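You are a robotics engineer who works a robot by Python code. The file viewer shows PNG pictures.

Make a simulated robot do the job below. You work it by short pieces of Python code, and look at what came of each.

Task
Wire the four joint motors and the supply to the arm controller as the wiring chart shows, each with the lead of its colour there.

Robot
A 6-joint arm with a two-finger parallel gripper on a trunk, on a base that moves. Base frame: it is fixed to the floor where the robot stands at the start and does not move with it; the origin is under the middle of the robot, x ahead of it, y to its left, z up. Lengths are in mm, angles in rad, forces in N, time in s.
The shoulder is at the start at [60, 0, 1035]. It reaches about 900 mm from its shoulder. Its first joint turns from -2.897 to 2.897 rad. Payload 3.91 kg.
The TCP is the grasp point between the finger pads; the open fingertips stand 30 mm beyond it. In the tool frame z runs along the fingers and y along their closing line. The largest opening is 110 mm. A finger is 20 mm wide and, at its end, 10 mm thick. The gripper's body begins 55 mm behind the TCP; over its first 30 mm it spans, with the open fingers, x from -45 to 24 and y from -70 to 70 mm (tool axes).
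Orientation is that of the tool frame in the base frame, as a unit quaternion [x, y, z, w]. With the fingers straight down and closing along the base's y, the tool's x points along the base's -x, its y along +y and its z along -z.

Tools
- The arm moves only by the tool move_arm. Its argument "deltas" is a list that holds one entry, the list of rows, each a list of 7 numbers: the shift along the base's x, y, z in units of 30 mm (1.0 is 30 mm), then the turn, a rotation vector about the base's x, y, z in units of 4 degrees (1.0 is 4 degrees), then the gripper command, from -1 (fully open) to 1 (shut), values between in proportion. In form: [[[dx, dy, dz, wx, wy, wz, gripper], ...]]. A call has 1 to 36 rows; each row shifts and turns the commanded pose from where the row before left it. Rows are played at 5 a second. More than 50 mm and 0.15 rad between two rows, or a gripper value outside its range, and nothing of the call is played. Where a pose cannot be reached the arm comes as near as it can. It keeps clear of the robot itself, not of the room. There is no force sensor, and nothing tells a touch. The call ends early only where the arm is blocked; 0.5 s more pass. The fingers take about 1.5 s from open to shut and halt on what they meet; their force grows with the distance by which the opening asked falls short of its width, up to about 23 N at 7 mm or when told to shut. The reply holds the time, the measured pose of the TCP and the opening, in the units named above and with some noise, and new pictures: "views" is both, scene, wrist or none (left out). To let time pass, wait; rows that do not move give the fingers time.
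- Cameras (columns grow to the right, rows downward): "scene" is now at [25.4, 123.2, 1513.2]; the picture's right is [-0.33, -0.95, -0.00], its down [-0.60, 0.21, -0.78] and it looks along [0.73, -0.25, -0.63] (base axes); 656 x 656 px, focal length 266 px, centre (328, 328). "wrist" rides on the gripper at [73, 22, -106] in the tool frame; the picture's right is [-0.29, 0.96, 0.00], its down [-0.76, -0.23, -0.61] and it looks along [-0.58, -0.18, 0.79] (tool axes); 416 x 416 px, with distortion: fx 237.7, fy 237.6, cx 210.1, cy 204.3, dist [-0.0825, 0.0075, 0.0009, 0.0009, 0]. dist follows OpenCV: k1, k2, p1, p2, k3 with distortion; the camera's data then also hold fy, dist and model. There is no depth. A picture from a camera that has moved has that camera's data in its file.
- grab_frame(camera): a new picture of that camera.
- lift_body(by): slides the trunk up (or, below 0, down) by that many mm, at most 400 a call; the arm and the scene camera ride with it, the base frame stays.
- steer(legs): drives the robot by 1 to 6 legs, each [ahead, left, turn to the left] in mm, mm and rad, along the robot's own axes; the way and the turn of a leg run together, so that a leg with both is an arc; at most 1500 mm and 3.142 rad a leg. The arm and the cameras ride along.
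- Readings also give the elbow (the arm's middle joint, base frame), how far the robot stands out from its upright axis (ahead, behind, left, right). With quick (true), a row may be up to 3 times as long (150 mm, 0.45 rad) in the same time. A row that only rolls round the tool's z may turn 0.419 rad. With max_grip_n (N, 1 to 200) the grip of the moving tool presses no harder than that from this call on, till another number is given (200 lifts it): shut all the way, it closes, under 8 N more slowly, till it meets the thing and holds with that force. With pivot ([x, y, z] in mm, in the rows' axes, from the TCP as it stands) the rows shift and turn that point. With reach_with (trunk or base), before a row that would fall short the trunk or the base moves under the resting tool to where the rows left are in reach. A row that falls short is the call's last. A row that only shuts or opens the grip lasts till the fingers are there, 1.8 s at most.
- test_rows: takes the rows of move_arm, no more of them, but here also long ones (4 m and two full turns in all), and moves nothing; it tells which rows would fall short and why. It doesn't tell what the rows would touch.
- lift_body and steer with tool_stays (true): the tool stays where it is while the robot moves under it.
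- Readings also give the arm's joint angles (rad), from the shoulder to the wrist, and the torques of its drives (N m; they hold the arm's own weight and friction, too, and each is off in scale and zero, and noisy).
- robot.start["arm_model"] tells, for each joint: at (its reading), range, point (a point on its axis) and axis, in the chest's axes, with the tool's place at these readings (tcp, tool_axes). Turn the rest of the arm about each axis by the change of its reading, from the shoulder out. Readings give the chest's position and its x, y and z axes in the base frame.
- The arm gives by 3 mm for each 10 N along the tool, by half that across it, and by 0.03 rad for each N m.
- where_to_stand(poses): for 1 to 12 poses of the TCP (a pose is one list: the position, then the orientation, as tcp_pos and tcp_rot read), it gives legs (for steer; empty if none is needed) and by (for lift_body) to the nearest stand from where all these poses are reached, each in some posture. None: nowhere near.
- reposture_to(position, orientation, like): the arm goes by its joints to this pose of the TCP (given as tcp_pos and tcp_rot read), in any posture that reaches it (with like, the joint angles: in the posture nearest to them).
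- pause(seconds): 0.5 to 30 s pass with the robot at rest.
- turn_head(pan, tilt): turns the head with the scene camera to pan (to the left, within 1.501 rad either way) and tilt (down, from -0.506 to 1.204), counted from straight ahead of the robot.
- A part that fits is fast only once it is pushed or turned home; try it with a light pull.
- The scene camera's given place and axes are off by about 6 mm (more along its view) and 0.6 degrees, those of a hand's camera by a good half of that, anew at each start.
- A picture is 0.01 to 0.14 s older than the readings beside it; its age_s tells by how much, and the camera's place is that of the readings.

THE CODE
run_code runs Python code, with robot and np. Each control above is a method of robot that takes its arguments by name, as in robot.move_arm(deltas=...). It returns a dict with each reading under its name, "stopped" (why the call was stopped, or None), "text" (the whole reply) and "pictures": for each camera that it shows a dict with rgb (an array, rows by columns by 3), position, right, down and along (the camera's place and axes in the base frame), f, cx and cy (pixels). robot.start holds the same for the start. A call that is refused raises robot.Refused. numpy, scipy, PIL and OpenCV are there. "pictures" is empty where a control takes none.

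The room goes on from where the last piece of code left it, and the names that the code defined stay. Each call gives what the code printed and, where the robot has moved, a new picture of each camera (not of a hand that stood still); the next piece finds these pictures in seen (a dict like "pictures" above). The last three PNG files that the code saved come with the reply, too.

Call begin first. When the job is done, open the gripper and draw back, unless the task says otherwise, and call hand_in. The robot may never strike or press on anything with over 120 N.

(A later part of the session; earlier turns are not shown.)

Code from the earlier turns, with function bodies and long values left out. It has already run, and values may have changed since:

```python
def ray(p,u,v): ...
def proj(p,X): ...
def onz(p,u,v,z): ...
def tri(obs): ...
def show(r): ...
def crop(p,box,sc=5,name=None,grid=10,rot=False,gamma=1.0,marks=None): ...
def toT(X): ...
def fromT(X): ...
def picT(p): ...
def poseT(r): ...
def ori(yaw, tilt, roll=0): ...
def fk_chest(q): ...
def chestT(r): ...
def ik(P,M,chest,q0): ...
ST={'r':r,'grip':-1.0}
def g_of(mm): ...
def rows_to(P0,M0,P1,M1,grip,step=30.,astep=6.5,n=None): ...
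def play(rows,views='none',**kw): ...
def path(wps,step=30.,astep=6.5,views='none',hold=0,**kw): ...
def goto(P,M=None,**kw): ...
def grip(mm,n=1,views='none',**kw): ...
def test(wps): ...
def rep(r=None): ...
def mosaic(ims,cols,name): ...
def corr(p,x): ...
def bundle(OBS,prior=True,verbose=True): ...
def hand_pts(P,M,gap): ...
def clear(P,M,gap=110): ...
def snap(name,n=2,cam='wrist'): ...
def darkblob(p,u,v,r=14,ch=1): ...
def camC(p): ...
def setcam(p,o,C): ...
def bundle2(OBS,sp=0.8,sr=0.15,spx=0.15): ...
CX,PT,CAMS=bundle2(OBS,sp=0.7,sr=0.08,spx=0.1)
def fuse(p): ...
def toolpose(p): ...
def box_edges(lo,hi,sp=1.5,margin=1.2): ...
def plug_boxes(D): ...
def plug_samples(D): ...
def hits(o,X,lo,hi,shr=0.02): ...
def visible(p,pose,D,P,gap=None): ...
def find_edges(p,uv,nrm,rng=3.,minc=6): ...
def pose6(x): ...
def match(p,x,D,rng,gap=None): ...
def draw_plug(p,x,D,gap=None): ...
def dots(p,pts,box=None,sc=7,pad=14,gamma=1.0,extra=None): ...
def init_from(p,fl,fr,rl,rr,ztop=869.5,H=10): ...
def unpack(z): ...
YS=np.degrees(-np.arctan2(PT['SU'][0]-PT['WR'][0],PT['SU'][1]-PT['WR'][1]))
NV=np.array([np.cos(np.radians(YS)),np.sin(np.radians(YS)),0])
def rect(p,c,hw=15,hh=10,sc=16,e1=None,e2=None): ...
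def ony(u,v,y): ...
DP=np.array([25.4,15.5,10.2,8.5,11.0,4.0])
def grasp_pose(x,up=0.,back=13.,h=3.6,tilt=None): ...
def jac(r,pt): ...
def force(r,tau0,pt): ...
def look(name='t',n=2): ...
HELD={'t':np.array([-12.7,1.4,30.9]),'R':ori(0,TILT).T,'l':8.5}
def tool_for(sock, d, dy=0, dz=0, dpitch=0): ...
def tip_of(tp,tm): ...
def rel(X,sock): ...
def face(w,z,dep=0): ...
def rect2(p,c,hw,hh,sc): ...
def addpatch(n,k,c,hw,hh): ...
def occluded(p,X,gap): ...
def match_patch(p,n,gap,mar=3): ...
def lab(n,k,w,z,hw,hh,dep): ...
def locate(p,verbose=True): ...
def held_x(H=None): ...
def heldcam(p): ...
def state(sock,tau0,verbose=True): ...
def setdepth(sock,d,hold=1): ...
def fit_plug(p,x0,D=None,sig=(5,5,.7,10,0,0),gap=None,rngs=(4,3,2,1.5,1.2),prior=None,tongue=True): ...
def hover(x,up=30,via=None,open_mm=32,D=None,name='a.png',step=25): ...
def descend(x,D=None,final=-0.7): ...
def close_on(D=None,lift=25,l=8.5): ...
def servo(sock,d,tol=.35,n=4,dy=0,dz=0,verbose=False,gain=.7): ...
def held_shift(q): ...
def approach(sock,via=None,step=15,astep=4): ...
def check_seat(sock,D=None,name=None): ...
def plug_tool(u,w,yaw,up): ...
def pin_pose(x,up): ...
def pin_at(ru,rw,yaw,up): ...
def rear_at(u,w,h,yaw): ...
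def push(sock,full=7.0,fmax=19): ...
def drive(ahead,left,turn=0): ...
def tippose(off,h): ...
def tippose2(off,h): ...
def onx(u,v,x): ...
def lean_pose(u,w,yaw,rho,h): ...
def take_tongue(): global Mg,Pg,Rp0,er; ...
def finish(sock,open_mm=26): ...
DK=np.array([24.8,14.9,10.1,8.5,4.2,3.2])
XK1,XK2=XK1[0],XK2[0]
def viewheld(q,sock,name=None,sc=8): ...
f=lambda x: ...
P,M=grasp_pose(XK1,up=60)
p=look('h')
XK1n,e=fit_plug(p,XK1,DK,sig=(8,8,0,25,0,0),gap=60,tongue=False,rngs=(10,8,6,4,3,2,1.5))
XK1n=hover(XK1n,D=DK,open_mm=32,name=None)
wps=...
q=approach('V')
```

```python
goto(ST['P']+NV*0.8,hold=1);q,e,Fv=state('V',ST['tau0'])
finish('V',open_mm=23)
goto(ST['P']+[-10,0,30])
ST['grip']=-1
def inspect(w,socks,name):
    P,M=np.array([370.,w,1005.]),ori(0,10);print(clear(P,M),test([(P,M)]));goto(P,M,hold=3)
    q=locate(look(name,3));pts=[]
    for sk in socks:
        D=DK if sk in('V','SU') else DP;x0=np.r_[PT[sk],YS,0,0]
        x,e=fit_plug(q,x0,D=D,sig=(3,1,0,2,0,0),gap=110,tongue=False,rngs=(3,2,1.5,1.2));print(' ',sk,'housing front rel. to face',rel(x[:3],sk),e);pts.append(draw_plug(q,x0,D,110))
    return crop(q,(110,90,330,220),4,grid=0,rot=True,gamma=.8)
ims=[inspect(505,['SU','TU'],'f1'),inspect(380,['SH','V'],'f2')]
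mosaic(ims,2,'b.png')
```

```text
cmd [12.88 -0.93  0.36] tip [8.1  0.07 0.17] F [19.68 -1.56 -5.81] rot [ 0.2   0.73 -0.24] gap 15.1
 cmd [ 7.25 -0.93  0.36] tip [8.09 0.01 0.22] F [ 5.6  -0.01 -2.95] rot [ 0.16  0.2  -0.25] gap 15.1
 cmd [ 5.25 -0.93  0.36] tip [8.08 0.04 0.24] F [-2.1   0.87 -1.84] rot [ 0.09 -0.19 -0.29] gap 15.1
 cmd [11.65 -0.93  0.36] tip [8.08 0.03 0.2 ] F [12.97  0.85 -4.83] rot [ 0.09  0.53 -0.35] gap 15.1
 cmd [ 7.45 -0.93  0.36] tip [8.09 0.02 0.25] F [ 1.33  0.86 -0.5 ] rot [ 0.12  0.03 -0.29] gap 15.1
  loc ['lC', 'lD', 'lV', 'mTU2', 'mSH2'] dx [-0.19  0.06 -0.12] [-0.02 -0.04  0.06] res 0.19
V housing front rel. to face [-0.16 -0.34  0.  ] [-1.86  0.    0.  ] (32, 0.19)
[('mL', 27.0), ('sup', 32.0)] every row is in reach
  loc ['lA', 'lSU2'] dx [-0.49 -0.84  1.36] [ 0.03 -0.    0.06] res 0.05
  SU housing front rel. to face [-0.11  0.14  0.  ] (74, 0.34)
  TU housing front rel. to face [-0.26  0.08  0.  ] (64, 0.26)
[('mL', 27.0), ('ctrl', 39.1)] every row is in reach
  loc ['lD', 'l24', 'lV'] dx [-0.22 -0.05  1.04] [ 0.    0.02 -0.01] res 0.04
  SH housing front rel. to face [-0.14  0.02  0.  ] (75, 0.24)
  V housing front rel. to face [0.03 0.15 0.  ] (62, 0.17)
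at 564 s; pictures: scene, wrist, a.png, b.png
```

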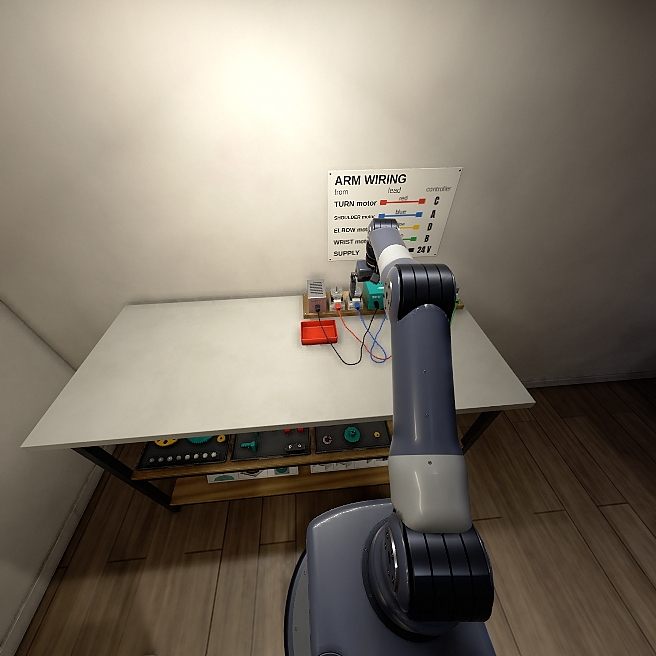

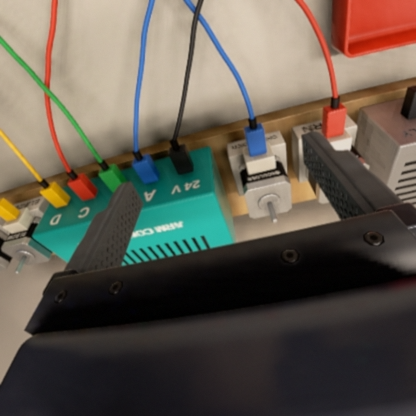

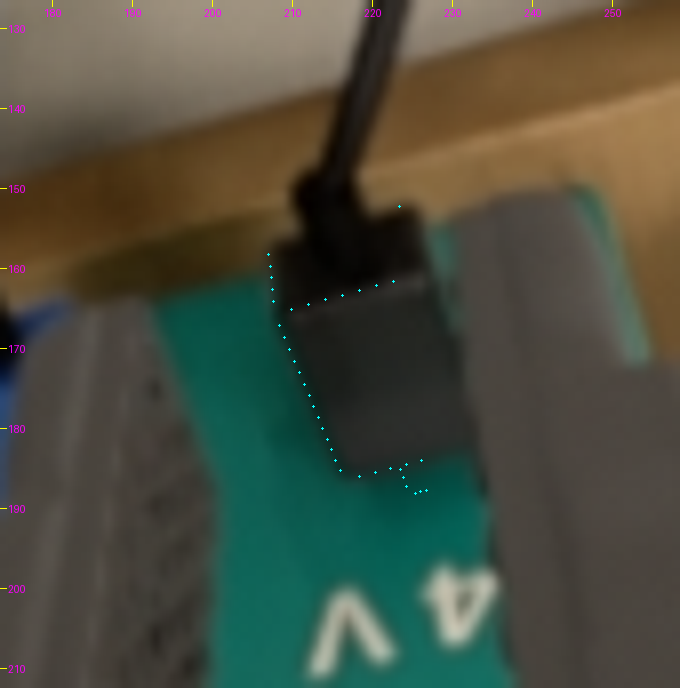

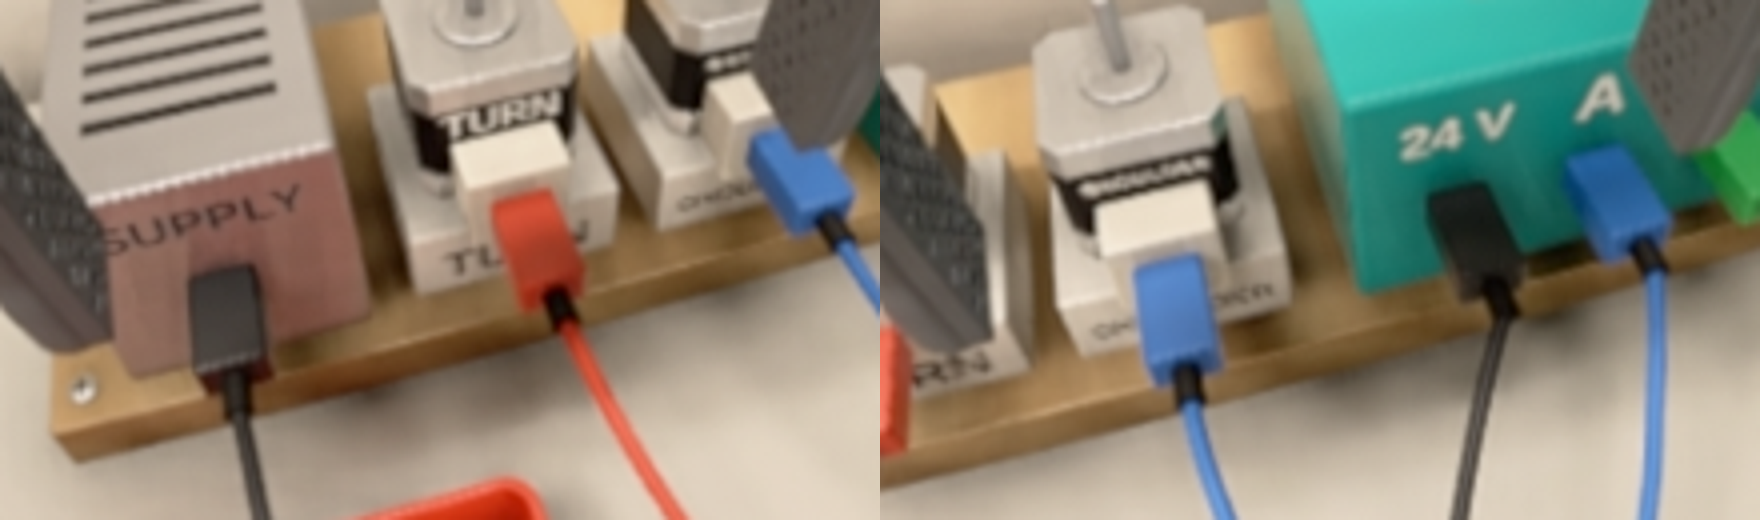

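```python
import inspect as _i
print(ST['P'], ST['grip'])
print({k:np.round(v,1) for k,v in PT.items()})
try:
    im=inspect(260,['A','B','C','D'],'f3')
except Exception as e:
    import traceback; traceback.print_exc()
```

```text
[ 370.  380. 1005.] -1
{'A': array([414.7, 310.9, 910.9]), 'B': array([414. , 275. , 910.9]), 'C': array([413.4, 239. , 911. ]), 'D': array([412.8, 203. , 910.9]), 'EL': array([411.7, 128.9, 910.9]), 'SH': array([416.4, 416.7, 910.9]), 'SU': array([418.8, 556.3, 910.8]), 'TU': array([417.7, 484.5, 910.8]), 'V': array([415.2, 346.9, 910.9]), 'WR': array([410.5,  54.6, 910.9])}
[('mR', 37.8), ('ctrl', 39.1)] every row is in reach
  loc ['lA', 'lB', 'lC', 'lD', 'mSH2'] dx [ 0.15 -0.5   0.69] [0.01 0.02 0.04] res 0.45
  A housing front rel. to face [-0.25  0.69  0.  ] (68, 0.18)
  B housing front rel. to face [-0.21  0.31  0.  ] (55, 0.14)
  C housing front rel. to face [0.69 0.03 0.  ] (58, 0.27)
  D housing front rel. to face [-0.07  0.36  0.  ] (65, 0.31)
at 566 s; pictures: scene, wrist
```

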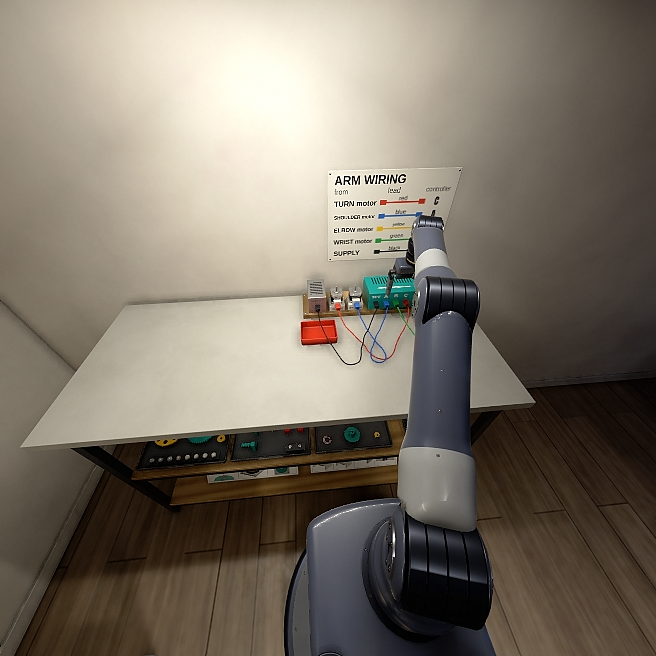

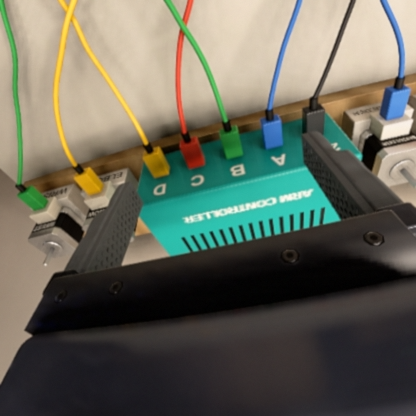

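```python
goto((250,450,1080),ori(0,15))
drive(0,-250)
im=inspect(90,['EL','WR'],'f4')
print(ST['P'])
```

```text
None chest [-350.55  203.89 1034.6 ] heading 0.16241997611869502
[('mR', 23.0), ('ctrl', 45.3)] every row is in reach
no landmarks
  EL housing front rel. to face [-0.97  1.17  0.  ] (75, 0.2)
  WR housing front rel. to face [-0.68  0.71  0.  ] (70, 0.16)
[ 370.   90. 1005.]
at 572 s; pictures: scene, wrist
```

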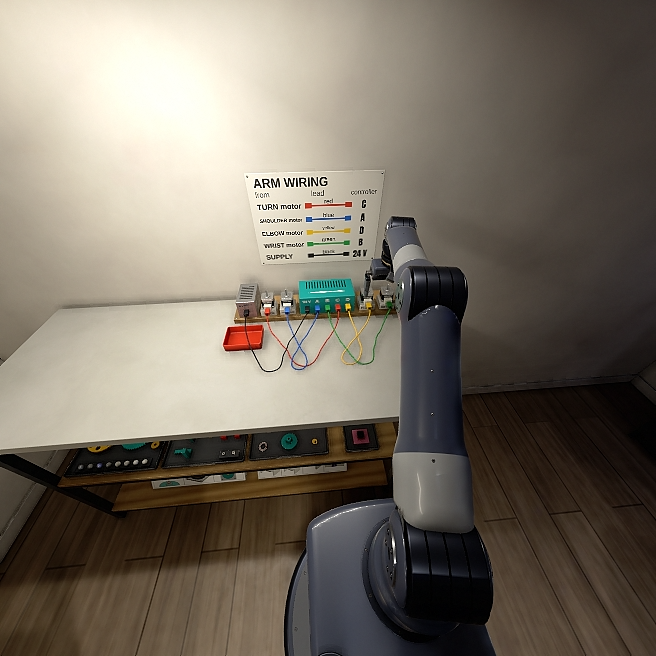

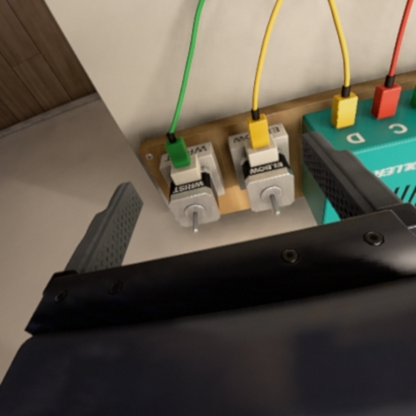

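```python
from PIL import Image
w=seen['wrist']['rgb']
Image.fromarray(w[80:240,140:416]).rotate(180).resize((1104,640),Image.LANCZOS).save('f4crop.png')
goto((300,90,1080),ori(0,10))
goto((150,60,1130),ori(0,10))
r=robot.grab_frame(camera='scene')
s=r['pictures']['scene']['rgb']
Image.fromarray(s[160:400,200:440]).resize((960,960),Image.LANCZOS).save('final_scene.png')
print(r['text'][:600])
```

```text
taken
at 575 s; pictures: scene, wrist, f4crop.png, final_scene.png
```

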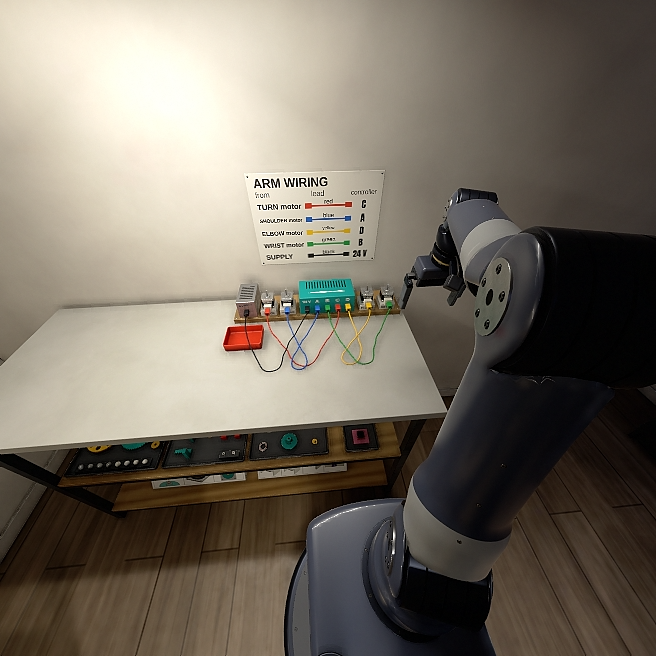

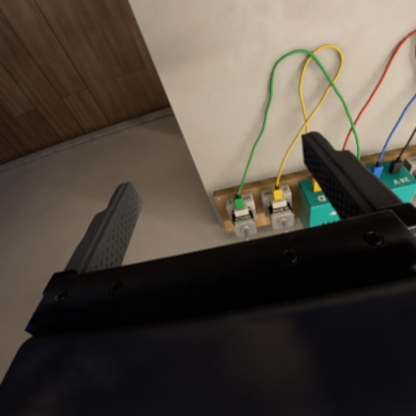

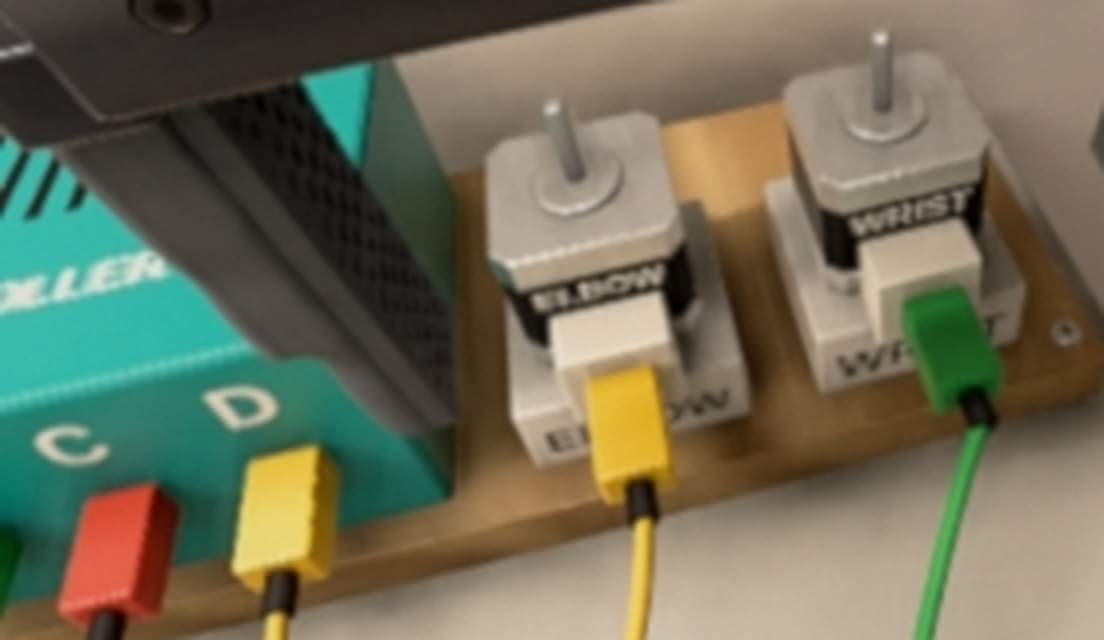

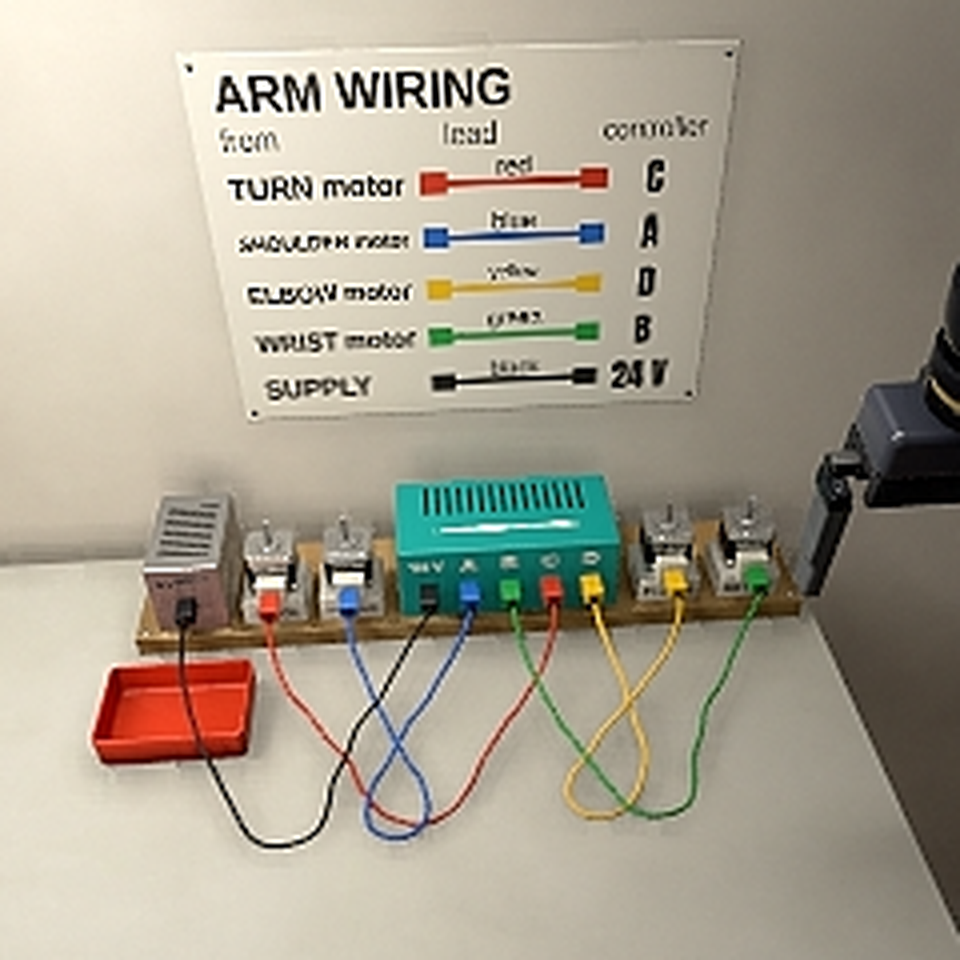

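Request:
hand_in()

```text
Handed in.
```

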